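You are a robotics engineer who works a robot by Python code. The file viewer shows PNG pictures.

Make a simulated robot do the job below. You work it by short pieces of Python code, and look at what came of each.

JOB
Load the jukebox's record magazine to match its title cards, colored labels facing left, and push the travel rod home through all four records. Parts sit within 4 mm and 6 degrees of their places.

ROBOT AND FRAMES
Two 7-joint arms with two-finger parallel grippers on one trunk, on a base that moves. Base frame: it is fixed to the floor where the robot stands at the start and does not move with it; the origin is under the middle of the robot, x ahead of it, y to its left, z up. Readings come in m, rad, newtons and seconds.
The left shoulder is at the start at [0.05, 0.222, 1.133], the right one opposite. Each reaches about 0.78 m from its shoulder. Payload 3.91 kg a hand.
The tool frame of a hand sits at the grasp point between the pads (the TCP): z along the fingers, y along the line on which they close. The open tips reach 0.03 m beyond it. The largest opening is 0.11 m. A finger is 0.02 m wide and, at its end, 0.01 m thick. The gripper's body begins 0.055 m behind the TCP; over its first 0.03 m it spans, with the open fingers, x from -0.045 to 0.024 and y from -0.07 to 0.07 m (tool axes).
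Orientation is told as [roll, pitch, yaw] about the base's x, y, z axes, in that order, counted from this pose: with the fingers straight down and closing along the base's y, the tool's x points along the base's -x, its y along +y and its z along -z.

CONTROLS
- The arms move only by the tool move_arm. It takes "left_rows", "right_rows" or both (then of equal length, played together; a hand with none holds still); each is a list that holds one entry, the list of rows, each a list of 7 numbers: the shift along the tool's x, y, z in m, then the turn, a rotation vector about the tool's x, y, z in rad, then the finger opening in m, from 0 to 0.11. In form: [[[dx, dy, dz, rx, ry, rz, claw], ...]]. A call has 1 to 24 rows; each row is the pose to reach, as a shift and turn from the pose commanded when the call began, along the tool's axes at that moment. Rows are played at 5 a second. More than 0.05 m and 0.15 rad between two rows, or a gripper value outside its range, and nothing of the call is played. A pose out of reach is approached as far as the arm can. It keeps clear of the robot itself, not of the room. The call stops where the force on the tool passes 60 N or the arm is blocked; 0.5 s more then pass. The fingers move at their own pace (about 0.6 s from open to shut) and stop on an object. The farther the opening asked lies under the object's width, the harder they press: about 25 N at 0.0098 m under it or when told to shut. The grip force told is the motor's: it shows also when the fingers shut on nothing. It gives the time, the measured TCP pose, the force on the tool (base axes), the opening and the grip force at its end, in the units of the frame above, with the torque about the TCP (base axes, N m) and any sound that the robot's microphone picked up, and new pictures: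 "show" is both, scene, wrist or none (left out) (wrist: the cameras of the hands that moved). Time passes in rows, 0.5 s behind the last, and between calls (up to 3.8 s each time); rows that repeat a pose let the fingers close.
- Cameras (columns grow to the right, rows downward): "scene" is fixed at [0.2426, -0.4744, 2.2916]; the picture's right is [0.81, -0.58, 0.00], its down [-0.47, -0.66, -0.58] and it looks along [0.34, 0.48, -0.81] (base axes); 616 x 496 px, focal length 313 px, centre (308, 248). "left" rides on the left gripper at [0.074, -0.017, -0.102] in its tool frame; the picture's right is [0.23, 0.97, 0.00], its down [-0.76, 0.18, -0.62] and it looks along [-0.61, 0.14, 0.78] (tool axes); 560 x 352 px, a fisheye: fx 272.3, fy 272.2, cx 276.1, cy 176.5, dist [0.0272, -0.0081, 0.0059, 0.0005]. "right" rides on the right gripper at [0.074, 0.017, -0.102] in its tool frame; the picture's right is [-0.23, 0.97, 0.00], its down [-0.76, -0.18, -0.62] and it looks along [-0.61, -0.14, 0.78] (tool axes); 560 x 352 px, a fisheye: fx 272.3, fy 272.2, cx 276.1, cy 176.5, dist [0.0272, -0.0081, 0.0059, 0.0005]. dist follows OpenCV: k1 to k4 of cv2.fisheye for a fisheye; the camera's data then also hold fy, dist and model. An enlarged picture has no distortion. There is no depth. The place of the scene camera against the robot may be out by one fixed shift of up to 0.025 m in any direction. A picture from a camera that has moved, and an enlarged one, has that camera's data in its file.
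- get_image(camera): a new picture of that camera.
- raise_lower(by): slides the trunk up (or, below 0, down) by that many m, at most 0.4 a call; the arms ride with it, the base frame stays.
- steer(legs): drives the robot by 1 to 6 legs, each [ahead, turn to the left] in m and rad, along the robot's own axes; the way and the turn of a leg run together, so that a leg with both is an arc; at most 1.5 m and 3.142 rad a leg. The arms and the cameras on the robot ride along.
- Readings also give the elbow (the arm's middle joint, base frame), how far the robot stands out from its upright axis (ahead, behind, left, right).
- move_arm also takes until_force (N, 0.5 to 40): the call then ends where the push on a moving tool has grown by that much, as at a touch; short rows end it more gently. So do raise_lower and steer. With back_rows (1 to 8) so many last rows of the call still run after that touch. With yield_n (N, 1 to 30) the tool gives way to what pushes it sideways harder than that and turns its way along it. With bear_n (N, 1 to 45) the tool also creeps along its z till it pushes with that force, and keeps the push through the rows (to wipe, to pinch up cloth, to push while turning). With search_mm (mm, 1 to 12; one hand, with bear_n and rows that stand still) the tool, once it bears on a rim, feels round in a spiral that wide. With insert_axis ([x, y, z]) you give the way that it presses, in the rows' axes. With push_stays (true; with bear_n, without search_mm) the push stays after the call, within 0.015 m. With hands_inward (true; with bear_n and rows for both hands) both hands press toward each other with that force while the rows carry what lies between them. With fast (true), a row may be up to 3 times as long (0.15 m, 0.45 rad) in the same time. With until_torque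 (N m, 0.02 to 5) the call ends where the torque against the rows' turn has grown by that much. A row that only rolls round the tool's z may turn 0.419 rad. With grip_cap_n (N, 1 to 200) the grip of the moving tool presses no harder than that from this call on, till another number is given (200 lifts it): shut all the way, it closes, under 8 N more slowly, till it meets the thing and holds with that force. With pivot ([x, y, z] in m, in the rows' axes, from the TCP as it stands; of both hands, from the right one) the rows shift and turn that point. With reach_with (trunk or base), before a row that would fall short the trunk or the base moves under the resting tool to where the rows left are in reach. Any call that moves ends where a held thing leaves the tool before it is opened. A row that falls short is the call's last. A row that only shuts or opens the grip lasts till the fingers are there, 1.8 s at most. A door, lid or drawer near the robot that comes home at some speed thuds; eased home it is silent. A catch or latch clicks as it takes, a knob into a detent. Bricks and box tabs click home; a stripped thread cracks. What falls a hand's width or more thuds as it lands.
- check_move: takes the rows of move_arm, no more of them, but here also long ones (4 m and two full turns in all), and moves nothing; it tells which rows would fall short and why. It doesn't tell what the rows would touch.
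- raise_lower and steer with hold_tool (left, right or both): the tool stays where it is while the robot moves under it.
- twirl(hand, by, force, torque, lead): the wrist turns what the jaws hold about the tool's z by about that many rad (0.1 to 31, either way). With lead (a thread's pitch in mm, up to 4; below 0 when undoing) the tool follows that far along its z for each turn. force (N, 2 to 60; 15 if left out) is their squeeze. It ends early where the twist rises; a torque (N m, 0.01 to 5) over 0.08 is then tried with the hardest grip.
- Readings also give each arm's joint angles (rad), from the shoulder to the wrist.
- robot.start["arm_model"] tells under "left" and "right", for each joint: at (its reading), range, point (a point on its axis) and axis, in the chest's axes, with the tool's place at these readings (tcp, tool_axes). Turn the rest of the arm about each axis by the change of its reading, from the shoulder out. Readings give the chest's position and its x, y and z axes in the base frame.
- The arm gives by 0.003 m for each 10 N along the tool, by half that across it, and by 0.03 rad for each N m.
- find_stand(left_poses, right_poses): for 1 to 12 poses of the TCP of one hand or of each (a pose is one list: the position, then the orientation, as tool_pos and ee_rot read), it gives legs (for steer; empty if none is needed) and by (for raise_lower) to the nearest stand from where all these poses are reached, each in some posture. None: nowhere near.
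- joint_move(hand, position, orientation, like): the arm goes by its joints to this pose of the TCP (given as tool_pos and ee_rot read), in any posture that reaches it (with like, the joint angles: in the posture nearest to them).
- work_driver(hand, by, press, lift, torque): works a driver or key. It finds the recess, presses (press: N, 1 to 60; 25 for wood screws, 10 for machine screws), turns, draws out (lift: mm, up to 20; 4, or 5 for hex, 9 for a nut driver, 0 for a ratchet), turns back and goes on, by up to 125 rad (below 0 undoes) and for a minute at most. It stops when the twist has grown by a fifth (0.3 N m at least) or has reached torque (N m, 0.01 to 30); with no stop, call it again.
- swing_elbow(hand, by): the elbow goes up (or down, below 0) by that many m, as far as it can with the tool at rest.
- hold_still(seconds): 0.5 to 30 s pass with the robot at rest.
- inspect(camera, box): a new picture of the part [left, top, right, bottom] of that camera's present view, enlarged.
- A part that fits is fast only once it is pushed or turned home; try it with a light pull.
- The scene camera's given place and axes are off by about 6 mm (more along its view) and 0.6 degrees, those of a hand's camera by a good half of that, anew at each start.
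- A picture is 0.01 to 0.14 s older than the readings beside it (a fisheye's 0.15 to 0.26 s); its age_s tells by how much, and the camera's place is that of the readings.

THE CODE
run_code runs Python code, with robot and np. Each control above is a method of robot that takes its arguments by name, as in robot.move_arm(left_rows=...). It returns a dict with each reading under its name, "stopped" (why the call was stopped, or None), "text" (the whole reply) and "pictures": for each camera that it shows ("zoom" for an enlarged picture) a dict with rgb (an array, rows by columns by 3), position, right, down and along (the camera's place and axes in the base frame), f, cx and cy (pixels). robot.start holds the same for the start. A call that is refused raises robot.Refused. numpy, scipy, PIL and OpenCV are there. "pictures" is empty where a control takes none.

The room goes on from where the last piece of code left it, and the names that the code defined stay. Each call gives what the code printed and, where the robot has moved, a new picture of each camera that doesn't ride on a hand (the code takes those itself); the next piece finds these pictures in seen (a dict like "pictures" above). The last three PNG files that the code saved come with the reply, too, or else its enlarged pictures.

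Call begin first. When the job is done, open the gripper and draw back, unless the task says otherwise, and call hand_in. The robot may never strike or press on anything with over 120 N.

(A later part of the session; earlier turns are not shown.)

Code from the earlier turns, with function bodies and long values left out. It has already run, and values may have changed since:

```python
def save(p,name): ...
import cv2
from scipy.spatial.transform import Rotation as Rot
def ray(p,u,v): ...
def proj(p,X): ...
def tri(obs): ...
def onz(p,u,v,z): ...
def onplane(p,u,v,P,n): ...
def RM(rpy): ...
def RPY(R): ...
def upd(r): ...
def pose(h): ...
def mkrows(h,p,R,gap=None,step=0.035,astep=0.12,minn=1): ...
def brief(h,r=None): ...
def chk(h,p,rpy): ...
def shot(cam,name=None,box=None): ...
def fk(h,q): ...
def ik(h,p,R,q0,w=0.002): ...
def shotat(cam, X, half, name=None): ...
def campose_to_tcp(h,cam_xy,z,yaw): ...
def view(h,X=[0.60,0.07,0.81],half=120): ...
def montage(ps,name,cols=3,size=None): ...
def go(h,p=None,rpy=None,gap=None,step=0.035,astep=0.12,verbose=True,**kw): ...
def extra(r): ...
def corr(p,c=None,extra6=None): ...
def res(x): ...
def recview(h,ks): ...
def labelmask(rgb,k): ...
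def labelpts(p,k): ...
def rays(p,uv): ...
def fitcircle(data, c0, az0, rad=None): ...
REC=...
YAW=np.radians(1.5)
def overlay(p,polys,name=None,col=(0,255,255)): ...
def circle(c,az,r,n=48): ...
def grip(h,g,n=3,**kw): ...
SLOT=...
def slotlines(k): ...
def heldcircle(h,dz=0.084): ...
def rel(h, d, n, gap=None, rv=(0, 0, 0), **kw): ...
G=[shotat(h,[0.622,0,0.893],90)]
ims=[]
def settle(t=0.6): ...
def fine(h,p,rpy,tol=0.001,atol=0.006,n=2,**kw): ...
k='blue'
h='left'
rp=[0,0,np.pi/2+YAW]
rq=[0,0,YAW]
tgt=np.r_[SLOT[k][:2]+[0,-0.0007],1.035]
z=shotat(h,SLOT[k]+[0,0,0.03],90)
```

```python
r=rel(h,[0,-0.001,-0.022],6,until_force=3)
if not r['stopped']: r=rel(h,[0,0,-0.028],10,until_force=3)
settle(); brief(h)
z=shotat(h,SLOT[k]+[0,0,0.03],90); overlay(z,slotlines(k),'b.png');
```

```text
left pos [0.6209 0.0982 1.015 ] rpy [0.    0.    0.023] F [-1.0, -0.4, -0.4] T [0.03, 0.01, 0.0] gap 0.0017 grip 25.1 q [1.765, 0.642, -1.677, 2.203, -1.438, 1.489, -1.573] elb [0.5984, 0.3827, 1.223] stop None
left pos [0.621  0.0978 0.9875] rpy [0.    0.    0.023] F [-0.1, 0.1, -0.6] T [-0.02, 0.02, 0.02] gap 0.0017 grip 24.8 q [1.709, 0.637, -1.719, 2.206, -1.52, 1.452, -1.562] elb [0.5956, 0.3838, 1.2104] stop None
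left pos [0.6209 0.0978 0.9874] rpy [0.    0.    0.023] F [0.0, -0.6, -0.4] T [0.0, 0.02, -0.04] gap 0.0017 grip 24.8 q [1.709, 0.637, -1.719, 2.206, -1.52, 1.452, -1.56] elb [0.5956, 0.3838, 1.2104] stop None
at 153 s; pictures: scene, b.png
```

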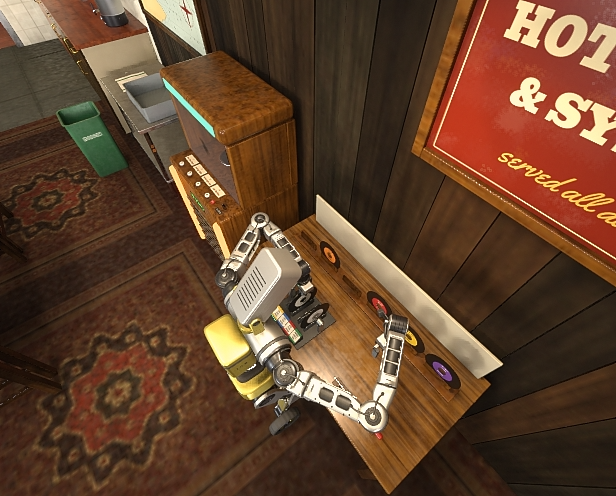

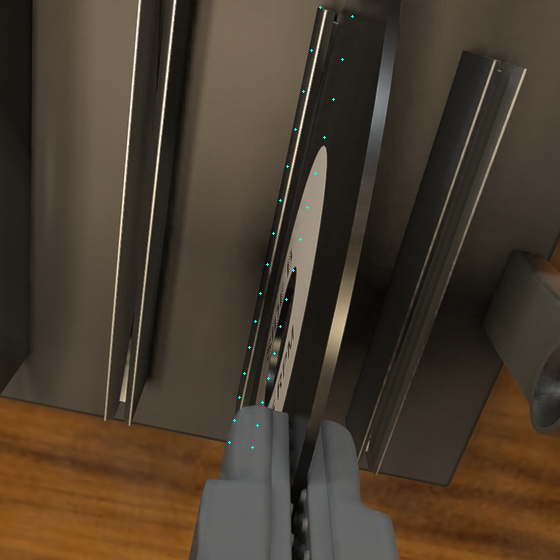

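```python
r=rel(h,[-0.001,0,-0.018],14,until_force=2.5)
settle(); brief(h)
assert r['stopped'] and abs(pose(h)[0][2]-0.9775)<0.004
grip(h,0.02,n=3)
r=rel(h,[0,0,0.06],5,until_force=4)
go(h,[0.62,0.23,1.08],[0,0,0.0],gap=0.02); settle()
z=shotat(h,[0.62,0.099,0.893],90)
def seat(k): 
    c=np.r_[SLOT[k][:2],0.893]
    return [circle(c,YAW+np.pi/2,0.0875),circle(c+[0,0.0012,0],YAW+np.pi/2,0.046)]
overlay(z,seat('blue')+slotlines('yellow'),'a.png')
go(h,[0.66,0.38,1.10],[0,0,np.pi/2],gap=0.02);
```

```text
left pos [0.6197 0.0966 0.9776] rpy [0.    0.    0.023] F [-0.6, 1.0, -0.3] T [0.02, -0.02, 0.03] gap 0.0017 grip 24.6 q [1.688, 0.634, -1.737, 2.21, -1.552, 1.438, -1.552] elb [0.5973, 0.381, 1.2038] stop stopped in row 10 (left hand): the force on the tool changed by as much as was asked; the commanded pose now lies on the row's line, as far along as the tool got
["stopped in row 10 (left hand): the force on the tool changed by as much as was asked; the commanded pose now lies on the row's line, as far along as the tool got"]
left pos [0.6201 0.0978 0.9784] rpy [-0.001  0.003  0.022] F [-1.3, -0.4, 0.4] T [-0.01, 0.04, 0.0] gap 0.0017 grip 24.8 q [1.688, 0.635, -1.735, 2.206, -1.546, 1.44, -1.557] elb [0.6, 0.3861, 1.2038] stop None
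left pos [0.62   0.0979 0.9784] rpy [-0.003 -0.002  0.03 ] F [-0.2, -0.2, -0.2] T [0.01, 0.0, -0.04] gap 0.0204 grip 0.0 q [1.688, 0.639, -1.735, 2.211, -1.553, 1.436, -1.548] elb [0.5975, 0.3866, 1.2066] stop None
[]
left pos [0.6197 0.0985 1.0376] rpy [-0.003 -0.002  0.028] F [0.5, 0.2, -0.4] T [-0.01, 0.02, 0.01] gap 0.0204 grip 0.0 q [1.792, 0.649, -1.618, 2.197, -1.379, 1.536, -1.571] elb [0.592, 0.3866, 1.2348] stop None
left pos [0.6188 0.2289 1.0819] rpy [-0.002 -0.001 -0.002] F [-0.3, -0.5, 0.1] T [0.04, 0.02, -0.01] gap 0.0204 grip 0.0 q [1.878, 1.127, -1.548, 2.26, -1.276, 1.714, -1.988] elb [0.4882, 0.4816, 1.2241] stop None
left pos [0.6602 0.3795 1.0976] rpy [0.002 0.004 1.572] F [0.1, 0.2, 0.7] T [0.01, 0.01, -0.05] gap 0.0204 grip 0.1 q [1.93, 1.388, -1.59, 1.927, -1.386, 1.859, -1.004] elb [0.4218, 0.5142, 1.2018] stop None
at 165 s; pictures: scene, a.png
```

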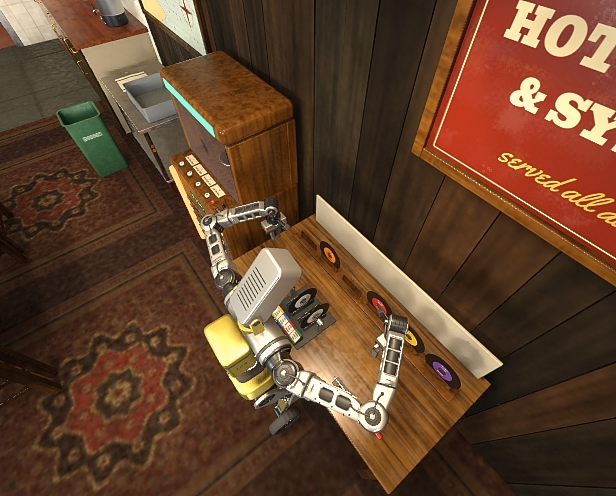

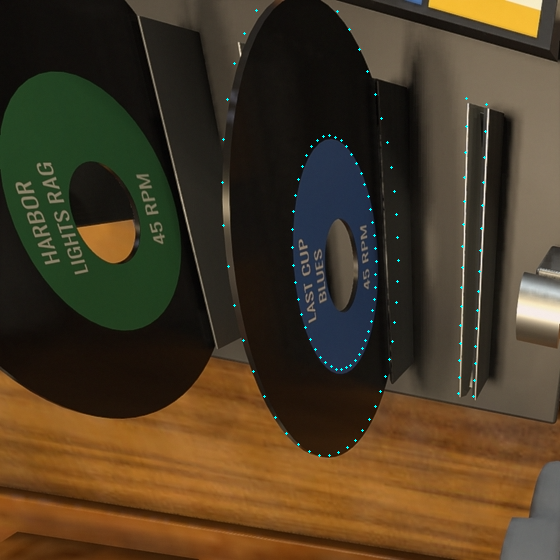

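```python
k='red';h='right'; rp=[0,0,-np.pi/2+YAW]; REC[k][0]=0.9048
go(h,[0.82,-0.17,1.07],rp,gap=0.03)
tgt=REC[k]+[0,0,0.15]
go(h,tgt,rp,step=0.025); fine(h,tgt,rp)
z=shotat(h,REC[k]+[0,0,0.075],110); overlay(z,[circle(REC[k],YAW,0.0875)],'a.png')
tgt=REC[k]+[0,0,0.0835]
go(h,tgt,rp,step=0.015,until_force=5); fine(h,tgt,rp)
z=shotat(h,REC[k]+[0,0,0.06],100); overlay(z,[circle(REC[k],YAW,0.0875)],'b.png');
```

```text
right pos [ 0.8204 -0.1707  1.0663] rpy [ 0.    -0.002 -1.543] F [-0.6, 0.6, -0.6] T [-0.02, -0.03, -0.06] gap 0.0297 grip 0.1 q [1.763, 0.559, -1.618, 1.358, -1.422, 1.662, -0.796] elb [0.6075, -0.3626, 1.2288] stop None
right pos [ 0.9019 -0.1438  1.0469] rpy [-0.002  0.    -1.543] F [0.4, -1.2, 0.2] T [0.03, 0.0, 0.0] gap 0.0297 grip 0.1 q [1.696, 0.208, -1.632, 0.712, -1.464, 1.644, -1.094] elb [0.641, -0.2635, 1.2178] stop None
!! err 0.0042 []
right pos [ 0.9044 -0.1422  1.0442] rpy [ 0.002  0.    -1.543] F [-0.1, -0.4, -1.1] T [-0.01, 0.0, -0.01] gap 0.0297 grip 0.0 q [1.689, 0.192, -1.634, 0.686, -1.466, 1.637, -1.105] elb [0.6412, -0.2611, 1.2116] stop None
right pos [ 0.9078 -0.1408  0.9762] rpy [-0.005  0.001 -1.549] F [0.7, -0.8, 0.0] T [0.0, 0.04, 0.0] gap 0.0297 grip 0.0 q [1.578, 0.188, -1.656, 0.677, -1.497, 1.527, -1.105] elb [0.6445, -0.2609, 1.1815] stop None
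right pos [ 0.9043 -0.1432  0.9792] rpy [ 0.007  0.003 -1.54 ] F [-0.7, 0.8, 0.7] T [0.0, -0.01, 0.0] gap 0.0297 grip 0.1 q [1.583, 0.229, -1.656, 0.752, -1.503, 1.515, -1.08] elb [0.6456, -0.2706, 1.1836] stop None
at 176 s; pictures: scene, a.png, b.png
```

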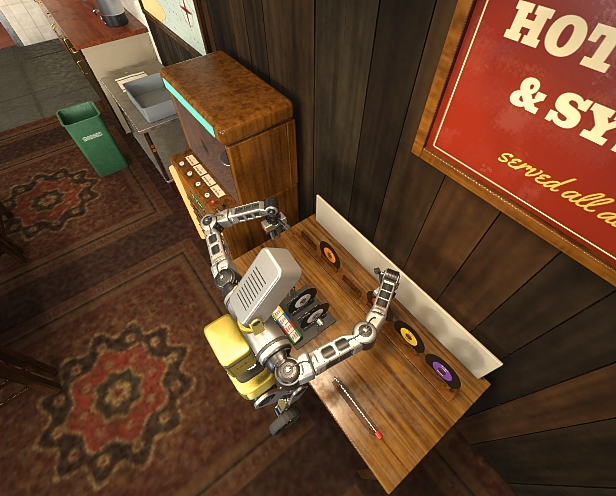

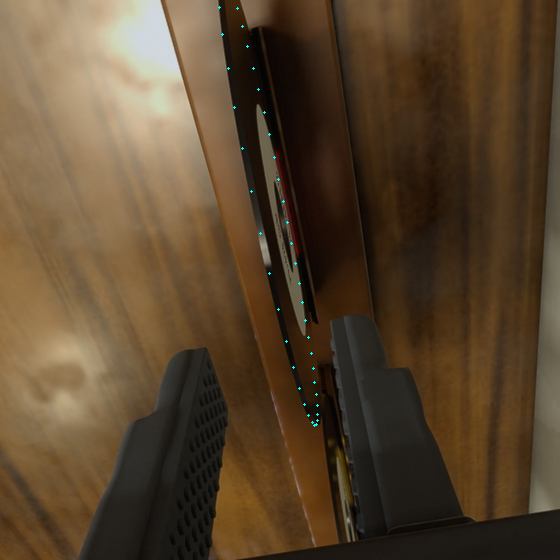

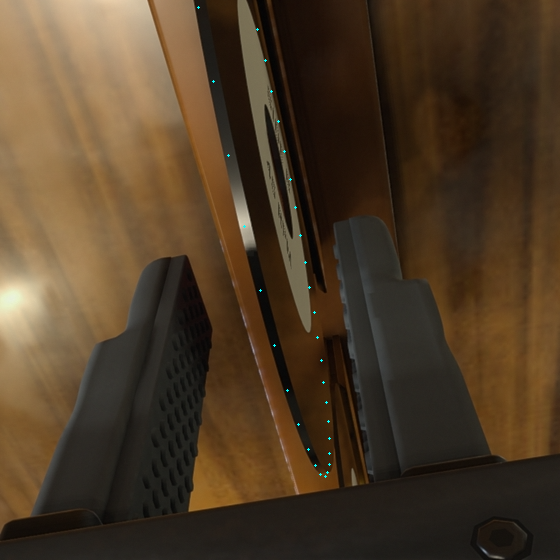

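```python
grip(h,0.010,n=2); grip(h,0.0,n=5,grip_cap_n=20)
GP=pose(h)[0].copy()
rel(h,[0,0,0.02],4,until_force=6)
rel(h,[0,0,0.048],5,until_force=6)
shot('scene','c.png',[335,255,415,335])
go(h,[0.83,-0.14,1.08],rp,step=0.025)
go(h,[0.77,-0.14,1.11],rp,step=0.025)
rq=[0,0,-np.pi+YAW]
go(h,[0.77,-0.12,1.13],rq,step=0.025,astep=0.1)
go(h,[0.77,0.053,1.135],rq,step=0.025); fine(h,np.array([0.77,0.053,1.135]),rq)
shot(h,'b.png');
```

```text
right pos [ 0.9043 -0.1432  0.9792] rpy [ 0.007  0.003 -1.54 ] F [-0.9, -0.3, -0.3] T [0.03, 0.01, 0.0] gap 0.0093 grip 0.0 q [1.583, 0.229, -1.656, 0.752, -1.503, 1.515, -1.08] elb [0.6456, -0.2706, 1.1836] stop None
[]
right pos [ 0.9046 -0.1432  0.9792] rpy [ 0.011  0.003 -1.54 ] F [0.4, -0.2, 0.5] T [0.01, -0.08, -0.03] gap 0.0011 grip 24.9 q [1.583, 0.23, -1.656, 0.756, -1.504, 1.513, -1.077] elb [0.6409, -0.2687, 1.1806] stop None
[]
right pos [ 0.9043 -0.1435  0.999 ] rpy [ 0.009  0.003 -1.54 ] F [0.4, 0.2, -0.3] T [-0.01, -0.09, -0.01] gap 0.0011 grip 25.4 q [1.616, 0.23, -1.646, 0.752, -1.494, 1.548, -1.08] elb [0.6429, -0.2707, 1.1902] stop None
right pos [ 0.9034 -0.1433  1.0469] rpy [ 0.007  0.003 -1.54 ] F [0.3, 0.6, -0.7] T [-0.01, 0.0, 0.0] gap 0.0011 grip 24.9 q [1.695, 0.218, -1.623, 0.728, -1.471, 1.635, -1.093] elb [0.6409, -0.2674, 1.2151] stop None
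right pos [ 0.832  -0.14    1.0821] rpy [ 0.002  0.001 -1.541] F [0.4, 0.2, 0.2] T [0.01, 0.02, 0.03] gap 0.0011 grip 25.0 q [1.77, 0.45, -1.587, 1.251, -1.422, 1.693, -0.792] elb [0.6184, -0.3331, 1.2325] stop None
right pos [ 0.7691 -0.1416  1.1098] rpy [ 0.002  0.001 -1.55 ] F [0.5, 0.1, -1.7] T [0.0, -0.02, 0.0] gap 0.0011 grip 24.8 q [1.854, 0.579, -1.569, 1.557, -1.335, 1.728, -0.597] elb [0.5974, -0.3699, 1.2515] stop None
right pos [ 0.7698 -0.1183  1.128 ] rpy [ 0.001 -0.008 -3.114] F [0.9, -0.9, 0.6] T [0.03, 0.04, 0.0] gap 0.0011 grip 25.2 q [1.948, 0.501, -1.662, 1.496, -1.243, 1.693, 0.97] elb [0.6033, -0.3473, 1.2775] stop None
right pos [0.7685 0.0521 1.136 ] rpy [ 0.001 -0.002 -3.116] F [-0.5, 0.2, -1.4] T [0.02, -0.01, -0.03] gap 0.0011 grip 24.9 q [1.934, -0.024, -1.623, 1.079, -1.22, 1.689, 1.087] elb [0.6249, -0.1936, 1.2868] stop None
right pos [0.7714 0.0531 1.1352] rpy [-0.001  0.    -3.114] F [0.3, -0.5, -0.7] T [-0.03, -0.02, 0.04] gap 0.0011 grip 25.1 q [1.93, -0.028, -1.625, 1.068, -1.223, 1.688, 1.08] elb [0.6277, -0.1962, 1.2844] stop None
at 192 s; pictures: scene, c.png, b.png
```

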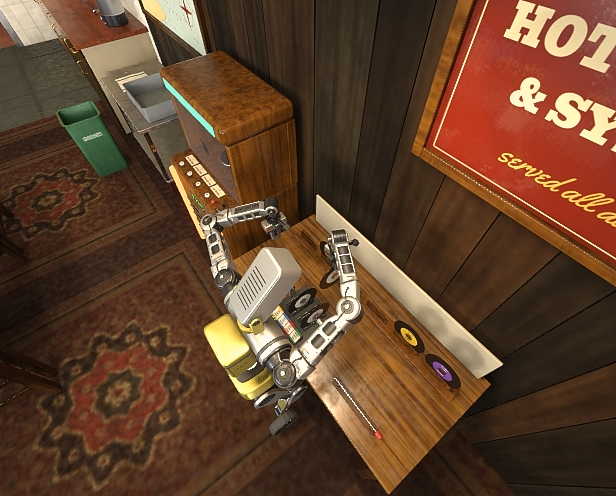

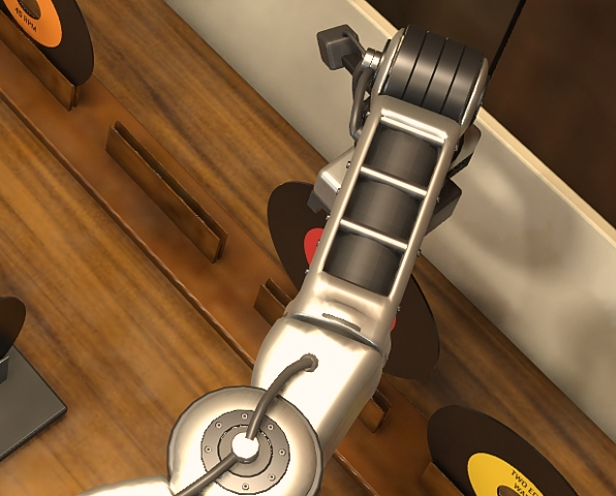

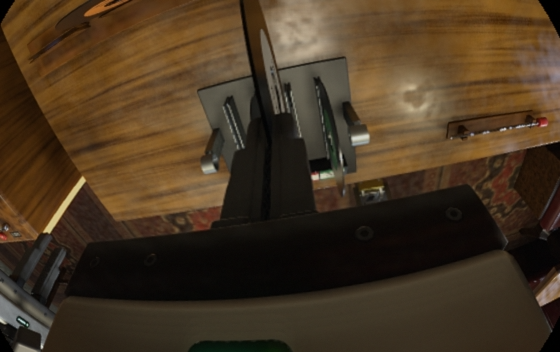

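```python
tgt=np.r_[SLOT[k][:2],1.035]
go(h,[0.68,0.0505,1.11],rq,step=0.02)
go(h,[tgt[0],tgt[1],1.075],rq,step=0.015,until_force=5)
go(h,tgt,rq,step=0.015,until_force=5); fine(h,tgt,rq)
z=shotat(h,SLOT[k]+[0,0,0.03],90); overlay(z,slotlines(k)+[heldcircle(h)],'a.png');
```

```text
right pos [0.6769 0.0508 1.1082] rpy [ 0.004  0.009 -3.125] F [-0.1, -0.3, -0.3] T [0.02, 0.01, 0.01] gap 0.0011 grip 25.1 q [1.974, 0.098, -1.63, 1.562, -1.178, 1.562, 1.429] elb [0.6237, -0.2308, 1.2915] stop None
right pos [0.6228 0.049  1.075 ] rpy [ 0.001  0.    -3.113] F [-0.2, 1.0, -0.2] T [-0.01, 0.02, -0.01] gap 0.0011 grip 24.8 q [1.957, 0.12, -1.642, 1.799, -1.201, 1.466, 1.618] elb [0.625, -0.2368, 1.2891] stop None
right pos [0.6191 0.0496 1.0345] rpy [ 0.001  0.    -3.113] F [0.2, 0.1, -1.0] T [0.0, -0.01, -0.04] gap 0.0011 grip 25.2 q [1.895, 0.108, -1.71, 1.836, -1.281, 1.395, 1.651] elb [0.6346, -0.2362, 1.2691] stop None
right pos [0.6224 0.0481 1.0349] rpy [-0.004 -0.008 -3.114] F [1.1, -0.7, -0.5] T [-0.02, 0.01, -0.02] gap 0.0011 grip 25.2 q [1.892, 0.119, -1.709, 1.833, -1.278, 1.396, 1.637] elb [0.6314, -0.2382, 1.2686] stop None
at 201 s; pictures: scene, a.png
```

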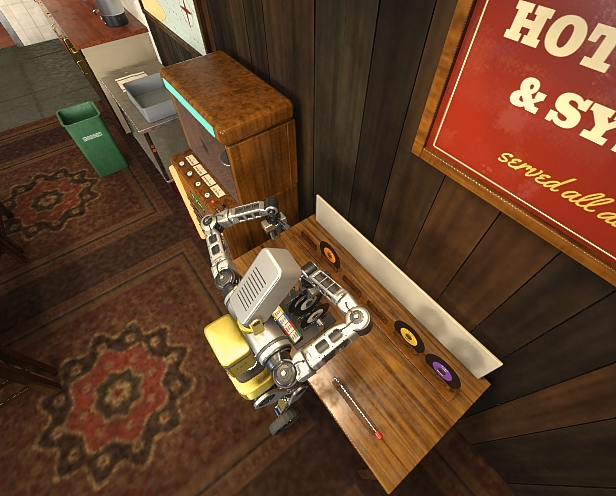

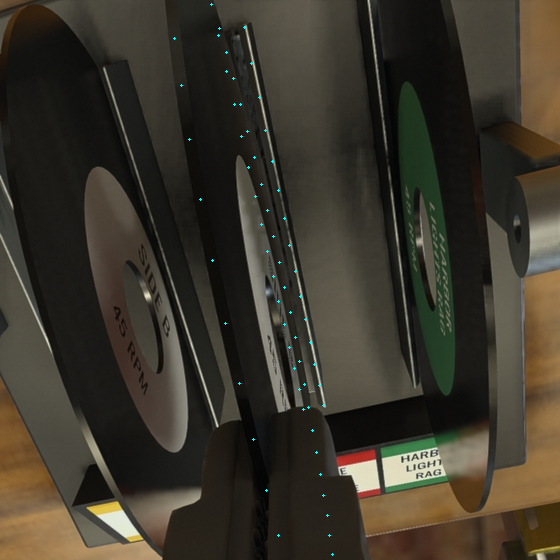

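```python
r=rel(h,[-0.001,0,-0.022],6,until_force=3)
if not r['stopped']: r=rel(h,[0,0,-0.027],10,until_force=3)
settle(); brief(h)
z=shotat(h,SLOT[k]+[0,0,0.03],90); overlay(z,slotlines(k),'b.png');
```

```text
right pos [0.6217 0.0469 1.0114] rpy [-0.004 -0.008 -3.114] F [-0.7, -0.3, -0.8] T [0.02, -0.03, 0.01] gap 0.0011 grip 25.5 q [1.857, 0.112, -1.747, 1.845, -1.323, 1.358, 1.653] elb [0.6372, -0.2373, 1.255] stop None
right pos [0.6225 0.0466 0.9857] rpy [-0.004 -0.008 -3.114] F [1.5, -0.5, -1.0] T [-0.01, 0.02, -0.02] gap 0.0011 grip 24.8 q [1.812, 0.105, -1.794, 1.848, -1.381, 1.316, 1.663] elb [0.6378, -0.2354, 1.2456] stop None
right pos [0.6224 0.0466 0.9857] rpy [-0.004 -0.008 -3.114] F [-0.1, -0.3, -0.6] T [-0.02, 0.01, 0.0] gap 0.0011 grip 25.6 q [1.812, 0.105, -1.794, 1.848, -1.381, 1.316, 1.663] elb [0.6378, -0.2354, 1.2456] stop None
at 206 s; pictures: scene, b.png
```

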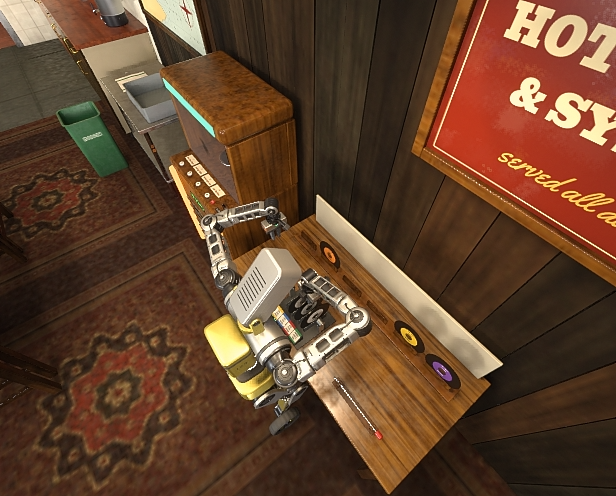

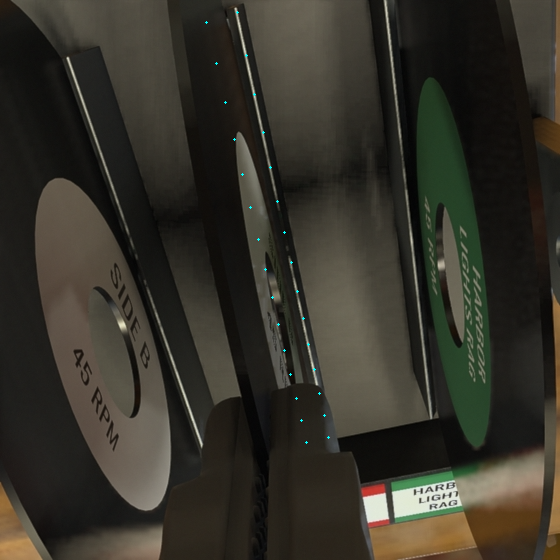

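```python
r=rel(h,[-0.0015,0.0005,-0.016],12,until_force=2.5)
settle(); brief(h)
assert r['stopped'] and abs(pose(h)[0][2]-0.979)<0.004
grip(h,0.016,n=3)
r=rel(h,[0,0,0.07],6,until_force=4); settle()
z=shotat(h,[0.621,0.049,0.893],110); overlay(z,seat('red'),'c.png')
k='yellow'; REC[k][0]=0.9100
go(h,[0.72,-0.12,1.09],[0,0,-2.2],gap=0.03)
go(h,[0.83,-0.31,1.07],rp,gap=0.03)
tgt=REC[k]+[0,0,0.15]
go(h,tgt,rp,step=0.025); fine(h,tgt,rp)
z=shotat(h,REC[k]+[0,0,0.075],110); overlay(z,[circle(REC[k],YAW,0.0875)],'a.png')
tgt=REC[k]+[0,0,0.0835]
go(h,tgt,rp,step=0.015,until_force=5); fine(h,tgt,rp)
z=shotat(h,REC[k]+[0,0,0.06],100); overlay(z,[circle(REC[k],YAW,0.0875)],'b.png');
```

```text
right pos [0.6219 0.0472 0.9788] rpy [-0.004 -0.008 -3.114] F [0.3, -0.4, -0.2] T [0.01, -0.03, 0.0] gap 0.0011 grip 25.4 q [1.799, 0.099, -1.808, 1.848, -1.396, 1.304, 1.669] elb [0.6424, -0.2344, 1.2398] stop stopped in row 9 (right hand): the force on the tool changed by as much as was asked; the commanded pose now lies on the row's line, as far along as the tool got
["stopped in row 9 (right hand): the force on the tool changed by as much as was asked; the commanded pose now lies on the row's line, as far along as the tool got"]
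right pos [0.6219 0.0471 0.9787] rpy [-0.004 -0.008 -3.114] F [-0.3, -0.2, -0.1] T [0.0, 0.04, 0.01] gap 0.0011 grip 25.2 q [1.799, 0.099, -1.808, 1.848, -1.396, 1.304, 1.669] elb [0.6403, -0.2321, 1.2419] stop None
right pos [0.6219 0.0471 0.9787] rpy [-0.004 -0.008 -3.114] F [-0.2, -0.2, -0.2] T [-0.01, -0.03, 0.03] gap 0.0162 grip 0.0 q [1.799, 0.099, -1.808, 1.848, -1.396, 1.304, 1.669] elb [0.6403, -0.2321, 1.2419] stop None
[]
right pos [0.622  0.0467 1.0498] rpy [-0.004 -0.008 -3.114] F [-0.2, -0.6, 0.9] T [0.04, 0.03, 0.0] gap 0.0162 grip 0.0 q [1.908, 0.126, -1.679, 1.827, -1.253, 1.426, 1.632] elb [0.6341, -0.2408, 1.2752] stop None
right pos [ 0.7183 -0.12    1.0878] rpy [ 0.008  0.001 -2.205] F [0.1, 0.4, 1.3] T [-0.01, 0.01, 0.01] gap 0.0303 grip 0.0 q [1.859, 0.62, -1.595, 1.801, -1.316, 1.656, 0.251] elb [0.5916, -0.381, 1.2473] stop None
right pos [ 0.8282 -0.309   1.0699] rpy [-0.005  0.    -1.545] F [-0.3, 0.0, 0.3] T [-0.01, -0.01, 0.01] gap 0.0303 grip 0.0 q [1.766, 0.798, -1.616, 1.269, -1.466, 1.705, -1.122] elb [0.5674, -0.4186, 1.2212] stop None
right pos [ 0.9119 -0.3334  1.0441] rpy [-0.005  0.    -1.547] F [0.2, -0.3, -0.4] T [-0.06, -0.02, 0.0] gap 0.0303 grip 0.1 q [1.686, 0.442, -1.63, 0.501, -1.511, 1.662, -1.536] elb [0.6234, -0.3313, 1.2093] stop None
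right pos [ 0.9113 -0.3339  1.0431] rpy [ 0.    -0.001 -1.538] F [0.4, 0.2, -0.5] T [-0.01, -0.02, -0.02] gap 0.0303 grip 0.0 q [1.684, 0.449, -1.63, 0.517, -1.513, 1.656, -1.536] elb [0.6253, -0.3331, 1.2066] stop None
right pos [ 0.9097 -0.3332  0.9774] rpy [-0.001 -0.002 -1.543] F [0.1, -0.5, 0.4] T [-0.01, -0.01, -0.01] gap 0.0303 grip 0.0 q [1.571, 0.482, -1.634, 0.583, -1.52, 1.539, -1.496] elb [0.6198, -0.3429, 1.1745] stop None
right pos [ 0.9096 -0.3336  0.9776] rpy [-0.003 -0.002 -1.545] F [-0.1, -0.2, 0.8] T [-0.01, 0.0, 0.01] gap 0.0303 grip 0.0 q [1.571, 0.482, -1.634, 0.583, -1.52, 1.539, -1.496] elb [0.6198, -0.3429, 1.1745] stop None
at 225 s; pictures: scene, c.png, a.png, b.png
```

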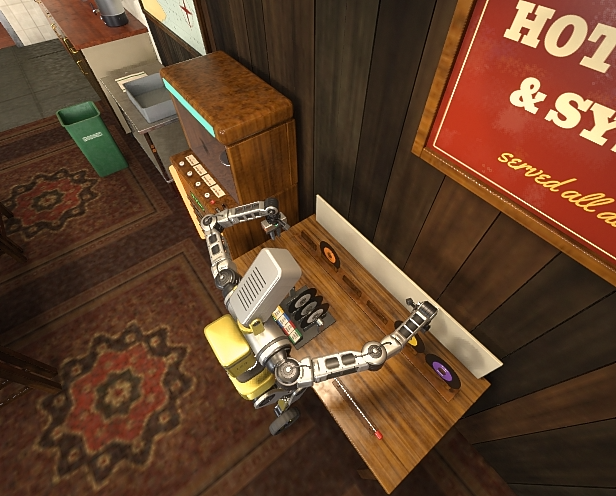

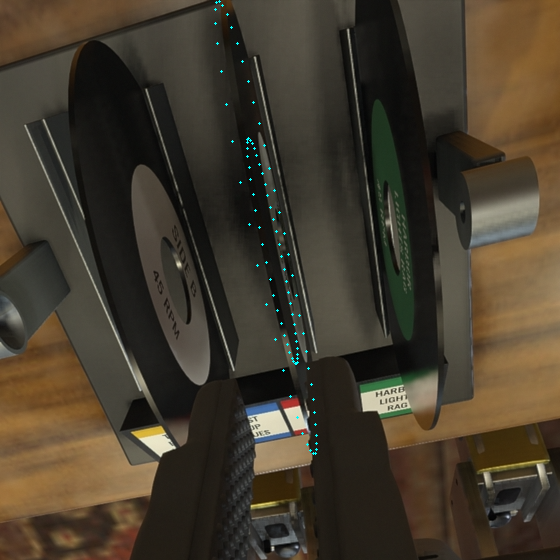

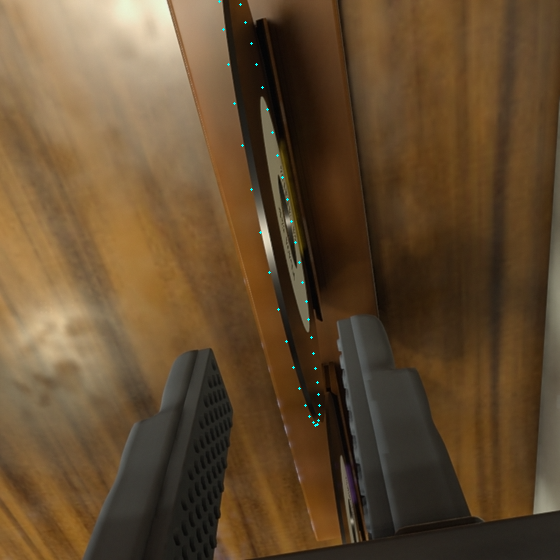

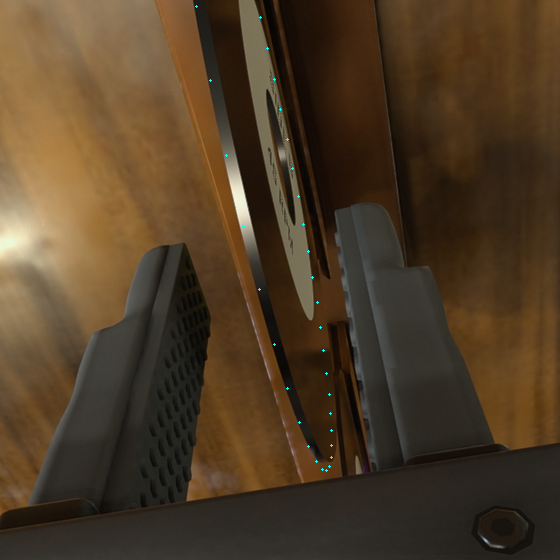

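```python
rel(h,[0.0008,0,0],1)
grip(h,0.010,n=2); grip(h,0.0,n=5,grip_cap_n=20)
GP=pose(h)[0].copy()
rel(h,[0,0,0.02],4,until_force=6)
rel(h,[0,0,0.048],5,until_force=6)
go(h,[0.83,-0.31,1.08],rp,step=0.025)
go(h,[0.76,-0.24,1.12],rp,step=0.025)
go(h,[0.735,-0.13,1.16],rq,step=0.025,astep=0.1)
chk(h,[0.725,0.151,1.16],rq)
shot(h,'b.png');
```

```text
right pos [ 0.9098 -0.3334  0.9773] rpy [-0.003 -0.002 -1.545] F [0.1, 0.6, 0.1] T [-0.02, -0.02, -0.02] gap 0.0303 grip 0.1 q [1.569, 0.473, -1.632, 0.564, -1.52, 1.539, -1.504] elb [0.6236, -0.3369, 1.174] stop None
right pos [ 0.9099 -0.3334  0.9772] rpy [-0.003 -0.002 -1.545] F [0.8, -0.7, 0.4] T [0.01, 0.03, -0.03] gap 0.0101 grip 0.1 q [1.569, 0.473, -1.632, 0.564, -1.52, 1.539, -1.504] elb [0.6211, -0.3419, 1.1772] stop None
[]
right pos [ 0.9102 -0.3335  0.9772] rpy [ 0.001 -0.002 -1.543] F [0.9, 0.8, 0.1] T [0.01, -0.11, 0.05] gap 0.0015 grip 24.9 q [1.569, 0.475, -1.632, 0.569, -1.52, 1.536, -1.503] elb [0.6227, -0.3425, 1.1782] stop None
[]
right pos [ 0.9117 -0.3342  0.9973] rpy [-0.001 -0.002 -1.545] F [0.8, -0.8, 1.1] T [-0.01, -0.03, 0.01] gap 0.0015 grip 25.7 q [1.604, 0.471, -1.63, 0.56, -1.518, 1.574, -1.508] elb [0.6233, -0.3412, 1.1848] stop None
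right pos [ 0.9099 -0.3344  1.0438] rpy [-0.003 -0.002 -1.545] F [-0.6, -0.4, -1.3] T [0.0, 0.0, 0.03] gap 0.0015 grip 24.8 q [1.686, 0.445, -1.623, 0.511, -1.518, 1.663, -1.531] elb [0.6231, -0.334, 1.2048] stop None
right pos [ 0.8305 -0.3106  1.0809] rpy [-0.001  0.    -1.548] F [0.9, 0.1, -0.4] T [-0.04, -0.01, -0.06] gap 0.0015 grip 24.7 q [1.782, 0.791, -1.614, 1.251, -1.463, 1.719, -1.127] elb [0.5653, -0.4198, 1.227] stop None
right pos [ 0.7608 -0.2399  1.121 ] rpy [ 0.006  0.002 -1.546] F [0.4, 0.1, -0.9] T [0.0, 0.01, 0.01] gap 0.0015 grip 25.2 q [1.861, 0.84, -1.546, 1.628, -1.361, 1.791, -0.782] elb [0.5531, -0.432, 1.2414] stop None
right pos [ 0.7345 -0.1272  1.1576] rpy [ 0.004 -0.003 -3.11 ] F [-0.8, 0.2, 0.1] T [-0.01, 0.03, -0.02] gap 0.0015 grip 25.0 q [2.049, 0.572, -1.653, 1.621, -1.161, 1.733, 1.031] elb [0.5811, -0.3694, 1.2976] stop None
every row is in reach
at 238 s; pictures: scene, b.png
```

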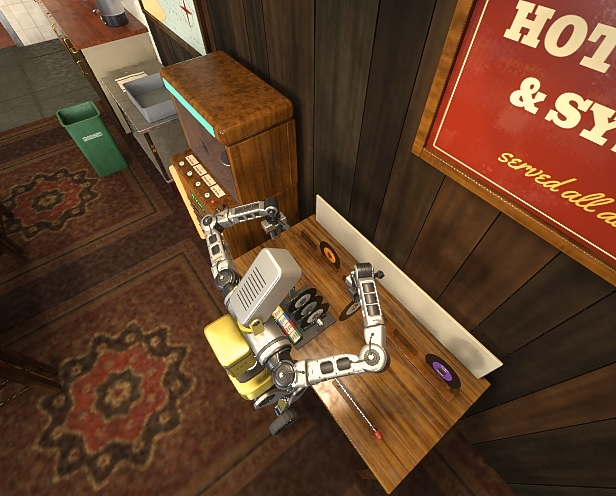

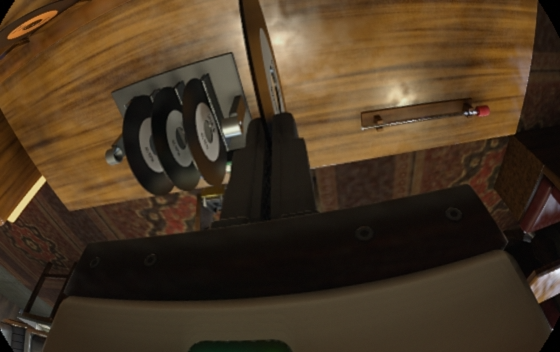

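```python
go(h,[0.725,0.151,1.16],rq,step=0.025)
tgt=np.r_[SLOT[k][:2]+[0,-0.001],1.035]
go(h,[0.65,0.149,1.12],rq,step=0.02)
go(h,[tgt[0],tgt[1],1.075],rq,step=0.015,until_force=5)
go(h,tgt,rq,step=0.015,until_force=5); fine(h,tgt,rq)
z=shotat(h,SLOT[k]+[0,0,0.03],90); overlay(z,slotlines(k)+[heldcircle(h)],'a.png');
```

```text
right pos [0.7247 0.1475 1.1634] rpy [-0.001  0.002 -3.117] F [-1.2, -0.2, -0.5] T [0.02, 0.0, -0.03] gap 0.0015 grip 24.7 q [2.032, -0.333, -1.618, 0.801, -1.119, 1.726, 1.138] elb [0.5949, -0.1064, 1.3001] stop None
!! err 0.0049 []
right pos [0.6512 0.1503 1.1191] rpy [-0.003  0.002 -3.119] F [-0.1, -0.4, -0.3] T [0.01, 0.0, 0.03] gap 0.0015 grip 25.1 q [2.019, -0.229, -1.614, 1.258, -1.114, 1.566, 1.454] elb [0.6041, -0.1355, 1.3008] stop None
right pos [0.6176 0.1479 1.0749] rpy [ 0.005 -0.004 -3.111] F [-0.5, -0.8, -0.3] T [0.02, 0.01, -0.01] gap 0.0015 grip 24.9 q [1.977, -0.216, -1.658, 1.44, -1.148, 1.463, 1.581] elb [0.6129, -0.1383, 1.287] stop None
right pos [0.6186 0.1478 1.0347] rpy [-0.005  0.002 -3.12 ] F [0.0, 0.8, -0.2] T [-0.01, 0.03, 0.01] gap 0.0015 grip 24.0 q [1.918, -0.22, -1.726, 1.48, -1.208, 1.377, 1.616] elb [0.6168, -0.1364, 1.2739] stop None
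right pos [0.6189 0.1476 1.0348] rpy [ 0.002  0.001 -3.115] F [-0.6, 0.1, 0.0] T [0.0, -0.02, -0.02] gap 0.0015 grip 25.3 q [1.916, -0.223, -1.726, 1.475, -1.206, 1.384, 1.607] elb [0.6191, -0.1338, 1.272] stop None
at 249 s; pictures: scene, a.png
```

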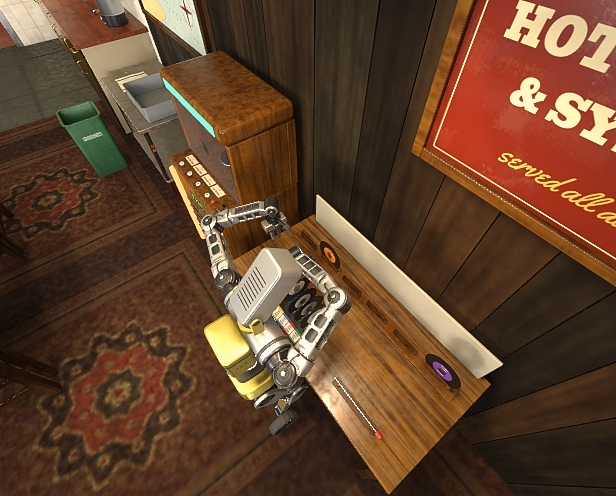

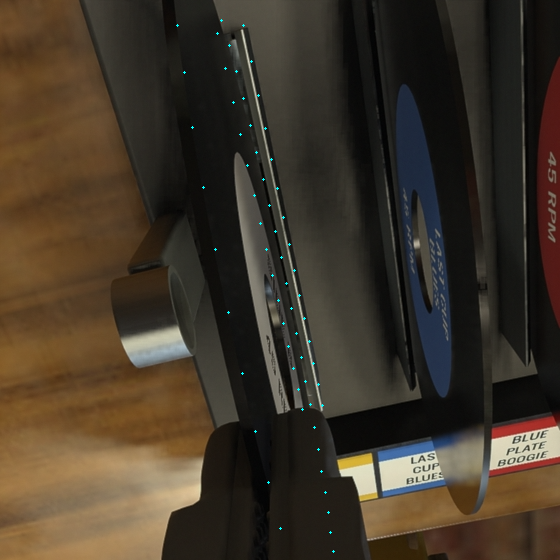

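```python
r=rel(h,[0,0.0006,-0.022],6,until_force=3)
if not r['stopped']: r=rel(h,[0,0,-0.027],10,until_force=3)
settle(); brief(h)
z=shotat(h,SLOT[k]+[0,0,0.03],90); overlay(z,slotlines(k),'b.png');
```

```text
right pos [0.6181 0.1484 1.0137] rpy [ 0.002  0.001 -3.113] F [-1.1, -0.4, -0.1] T [-0.02, 0.03, 0.0] gap 0.0015 grip 25.2 q [1.883, -0.234, -1.765, 1.482, -1.236, 1.346, 1.618] elb [0.6217, -0.1332, 1.2612] stop None
right pos [0.6204 0.1501 0.9862] rpy [ 0.002  0.001 -3.115] F [0.4, -0.1, -1.1] T [-0.01, 0.02, 0.01] gap 0.0015 grip 24.8 q [1.84, -0.248, -1.812, 1.48, -1.272, 1.3, 1.627] elb [0.621, -0.1314, 1.2476] stop None
right pos [0.6203 0.1501 0.9863] rpy [ 0.002  0.001 -3.115] F [0.7, -0.1, 0.0] T [-0.04, -0.02, -0.01] gap 0.0015 grip 25.3 q [1.84, -0.248, -1.812, 1.48, -1.272, 1.3, 1.627] elb [0.621, -0.1314, 1.2476] stop None
at 254 s; pictures: scene, b.png
```

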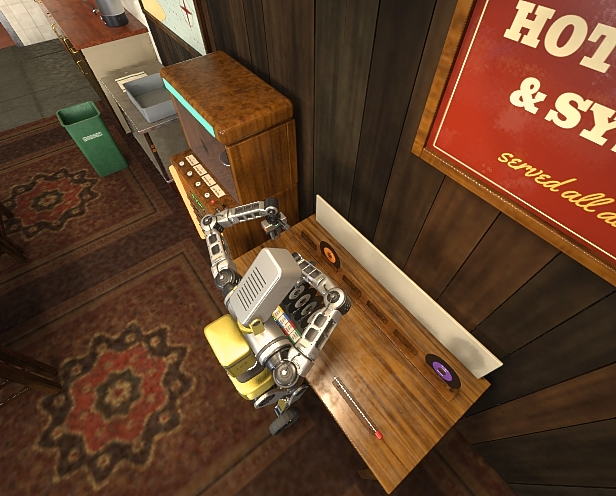

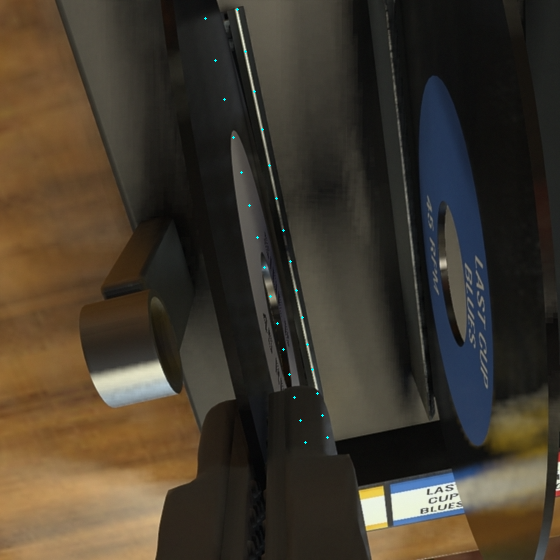

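```python
r=rel(h,[-0.0018,-0.0005,-0.017],13,until_force=2.5)
settle(); brief(h)
assert r['stopped'] and abs(pose(h)[0][2]-0.978)<0.004
grip(h,0.016,n=3)
r=rel(h,[0,0,0.085],6,until_force=4); settle()
z=shotat(h,[0.62,0.11,0.893],120); overlay(z,seat('yellow'),'c.png')
go(h,[0.64,-0.14,1.07],[0,0,-np.pi+0.3],gap=0.11); settle()
P1=shotat(h,[0.623,-0.045,0.8915],45)
go(h,[0.66,-0.16,0.98],[0,0,-np.pi+0.02]); settle()
P2=shotat(h,[0.623,-0.045,0.8915],55)
montage([P1,P2],'a.png',cols=2); shot(h,'b.png');
```

```text
right pos [0.6171 0.1487 0.9775] rpy [ 0.002  0.001 -3.115] F [0.4, -0.2, -0.3] T [0.02, 0.03, 0.05] gap 0.0015 grip 25.0 q [1.824, -0.251, -1.829, 1.485, -1.288, 1.283, 1.635] elb [0.625, -0.1295, 1.2454] stop stopped in row 9 (right hand): the force on the tool changed by as much as was asked; the commanded pose now lies on the row's line, as far along as the tool got
["stopped in row 9 (right hand): the force on the tool changed by as much as was asked; the commanded pose now lies on the row's line, as far along as the tool got"]
right pos [0.6171 0.1487 0.9775] rpy [ 0.002  0.001 -3.115] F [0.6, -0.5, 0.5] T [0.01, -0.01, 0.0] gap 0.0015 grip 25.1 q [1.824, -0.251, -1.829, 1.485, -1.288, 1.283, 1.635] elb [0.625, -0.1295, 1.2454] stop None
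right pos [0.6168 0.1481 0.9768] rpy [ 0.002  0.001 -3.115] F [0.6, -0.8, 0.5] T [0.0, 0.02, -0.03] gap 0.0154 grip 0.0 q [1.826, -0.25, -1.829, 1.491, -1.288, 1.281, 1.637] elb [0.6257, -0.1303, 1.2422] stop None
[]
right pos [0.6178 0.1468 1.0607] rpy [ 0.002  0.001 -3.115] F [0.5, -0.3, -0.8] T [-0.05, -0.03, -0.01] gap 0.0154 grip 0.3 q [1.957, -0.215, -1.679, 1.457, -1.171, 1.433, 1.595] elb [0.6147, -0.1389, 1.287] stop None
right pos [ 0.6397 -0.1373  1.0723] rpy [-0.009  0.    -2.842] F [-0.6, 0.3, 0.4] T [0.01, -0.02, 0.0] gap 0.11 grip 0.1 q [1.986, 0.777, -1.719, 2.145, -1.239, 1.529, 1.042] elb [0.5576, -0.4184, 1.2675] stop None
right pos [ 0.6597 -0.1602  0.9794] rpy [ 0.007  0.005 -3.121] F [-0.7, 0.1, -0.4] T [0.02, 0.01, 0.01] gap 0.11 grip 0.1 q [1.806, 0.817, -1.869, 2.142, -1.51, 1.384, 1.274] elb [0.5652, -0.4256, 1.2217] stop None
at 267 s; pictures: scene, c.png, a.png, b.png
```

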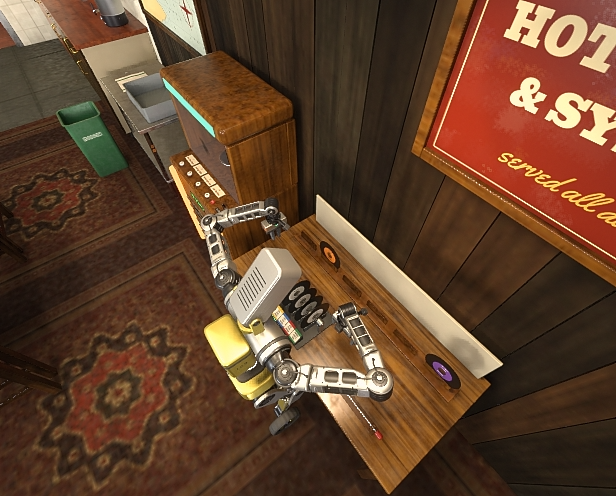

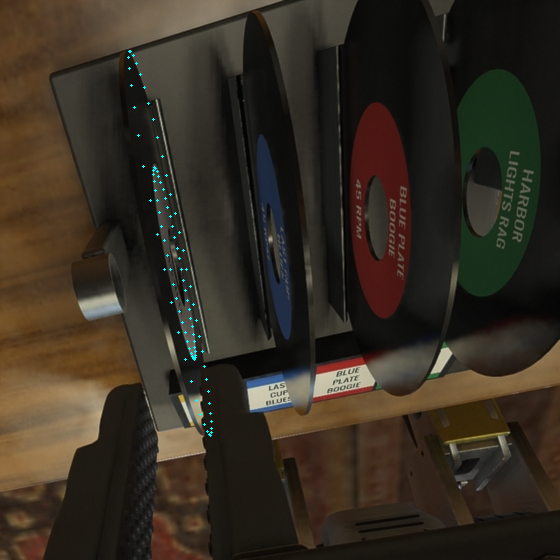

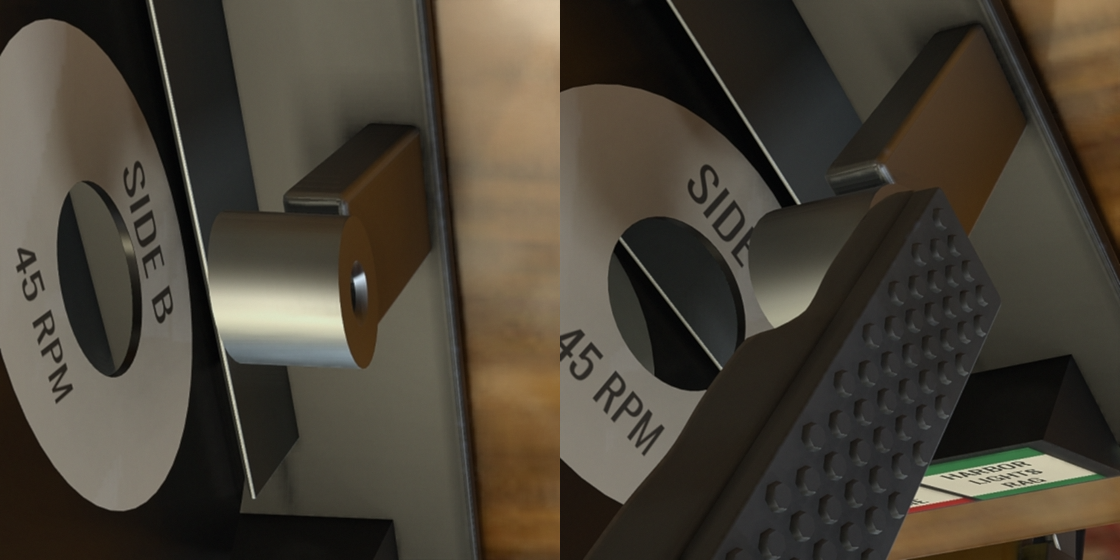

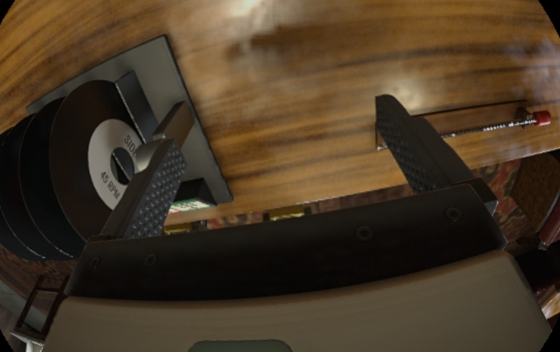

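```python
go(h,[0.64,-0.20,1.02],[0,0,-np.pi+0.02],gap=0.03); settle()
P3=shotat(h,[0.623,-0.05,0.8915],45)
go(h,[0.60,-0.26,1.0],[0,0,-np.pi-0.9]); settle()
P4=shotat(h,[0.623,-0.05,0.8915],40)
tip0=[0.548,-0.27,0.81]; kn0=[0.555,-0.54,0.81]
T=[];Kn=[]
for p,yw in [([0.56,-0.33,0.98],-np.pi),([0.60,-0.46,0.98],-np.pi),([0.60,-0.33,0.98],-np.pi/2),([0.56,-0.50,0.98],-1.2)]:
    go(h,p,[0,0,yw]); settle()
    T.append(shotat(h,tip0,40)); Kn.append(shotat(h,kn0,45))
montage([P3,P4],'a.png',cols=2); montage(T[:3],'b.png',cols=3); montage(Kn[1:],'c.png',cols=3)
```

```text
right pos [ 0.6426 -0.2014  1.0179] rpy [-0.005 -0.003 -3.118] F [0.1, 0.4, 0.8] T [-0.01, 0.02, 0.03] gap 0.0774 grip 0.0 q [1.918, 0.995, -1.848, 2.218, -1.407, 1.468, 1.166] elb [0.5166, -0.4593, 1.2349] stop None
right pos [ 0.6019 -0.2608  1.001 ] rpy [-0.001 -0.001  2.238] F [0.6, 0.4, -0.7] T [0.02, -0.01, -0.03] gap 0.03 grip 0.1 q [1.897, 1.293, -1.89, 2.375, -1.513, 1.501, 1.972] elb [0.4442, -0.4998, 1.2034] stop None
right pos [ 0.5591 -0.3313  0.9789] rpy [-0.002  0.005 -3.139] F [0.1, 0.0, -0.4] T [0.01, 0.0, -0.01] gap 0.03 grip 0.1 q [1.819, 1.669, -1.871, 2.445, -1.628, 1.55, 0.778] elb [0.3374, -0.5222, 1.1758] stop None
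right pos [ 0.5991 -0.4605  0.9814] rpy [-0.003  0.002  3.14 ] F [0.4, -0.3, -0.1] T [0.01, 0.03, -0.01] gap 0.03 grip 0.1 q [1.799, 1.754, -1.796, 2.019, -1.606, 1.583, 0.269] elb [0.3146, -0.5184, 1.1671] stop None
right pos [ 0.6001 -0.3277  0.9782] rpy [ 0.    -0.007 -1.569] F [-0.1, 0.4, -0.2] T [0.0, -0.02, -0.01] gap 0.03 grip 0.0 q [1.665, 1.517, -1.733, 2.309, -1.618, 1.52, -0.778] elb [0.3843, -0.5185, 1.1852] stop None
right pos [ 0.5605 -0.5019  0.9783] rpy [-0.002  0.009 -1.203] F [-0.3, 0.4, 0.6] T [-0.02, -0.03, -0.04] gap 0.03 grip 0.1 q [1.604, 1.894, -1.635, 1.991, -1.587, 1.548, -1.841] elb [0.2719, -0.5108, 1.1782] stop None
Traceback (most recent call last):
  File "code42", line 9, in <module>
    T.append(shotat(h,tip0,40)); Kn.append(shotat(h,kn0,45))
             ~~~~~~^^^^^^^^^^^
  File "code15", line 7, in shotat
    z=shot(cam,name,b); z['tool']=pose(cam) if cam!='scene' else None; z['cam']=cam
  File "code7", line 41, in shot
    else: p=robot.inspect(camera=cam,box=[int(round(b)) for b in box])['pictures']['zoom']
            ~~~~~~~~~~~~~^^^^^^^^^^^^^^^^^^^^^^^^^^^^^^^^^^^^^^^^^^^^^
Refused: -119 is not a number from 0 to 352
at 282 s; pictures: scene, 432_zoom.png, 436_zoom.png, 438_zoom.png
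```

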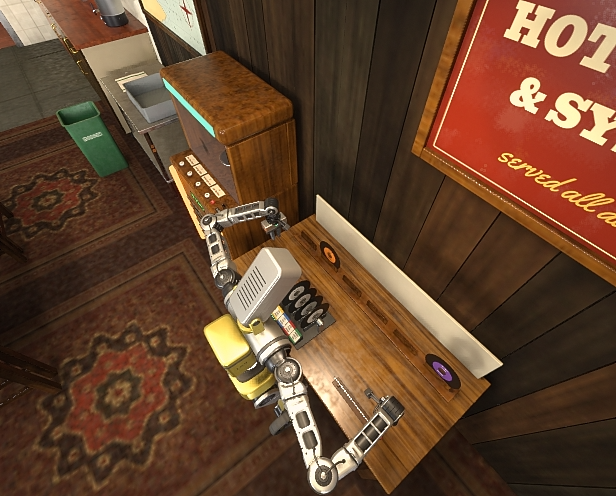

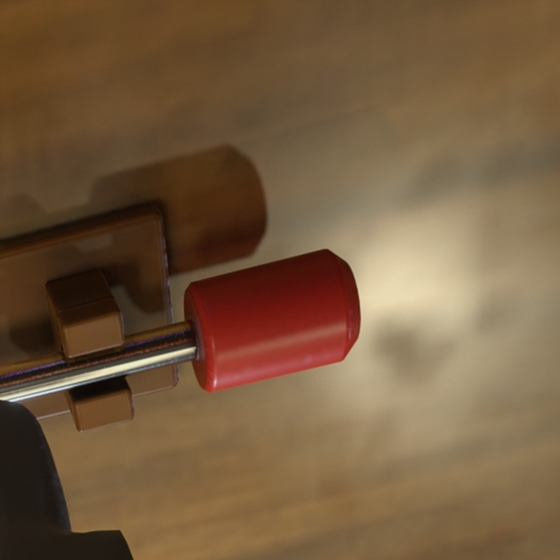

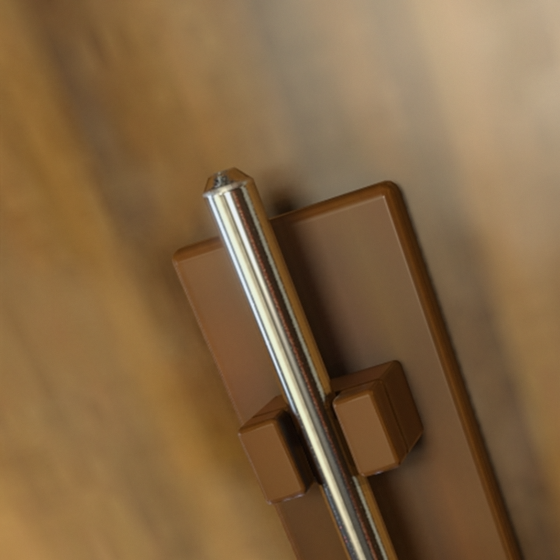

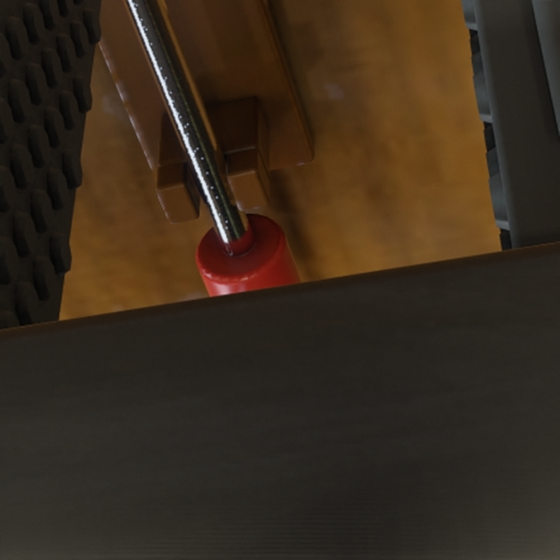

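```python
Kn.append(shotat(h,kn0,45))
montage([P1,P3,P4],'a.png',cols=3); montage(T[:3],'b.png',cols=3); montage(Kn[1:],'c.png',cols=3)
```

```text
at 282 s; pictures: a.png, b.png, c.png
```

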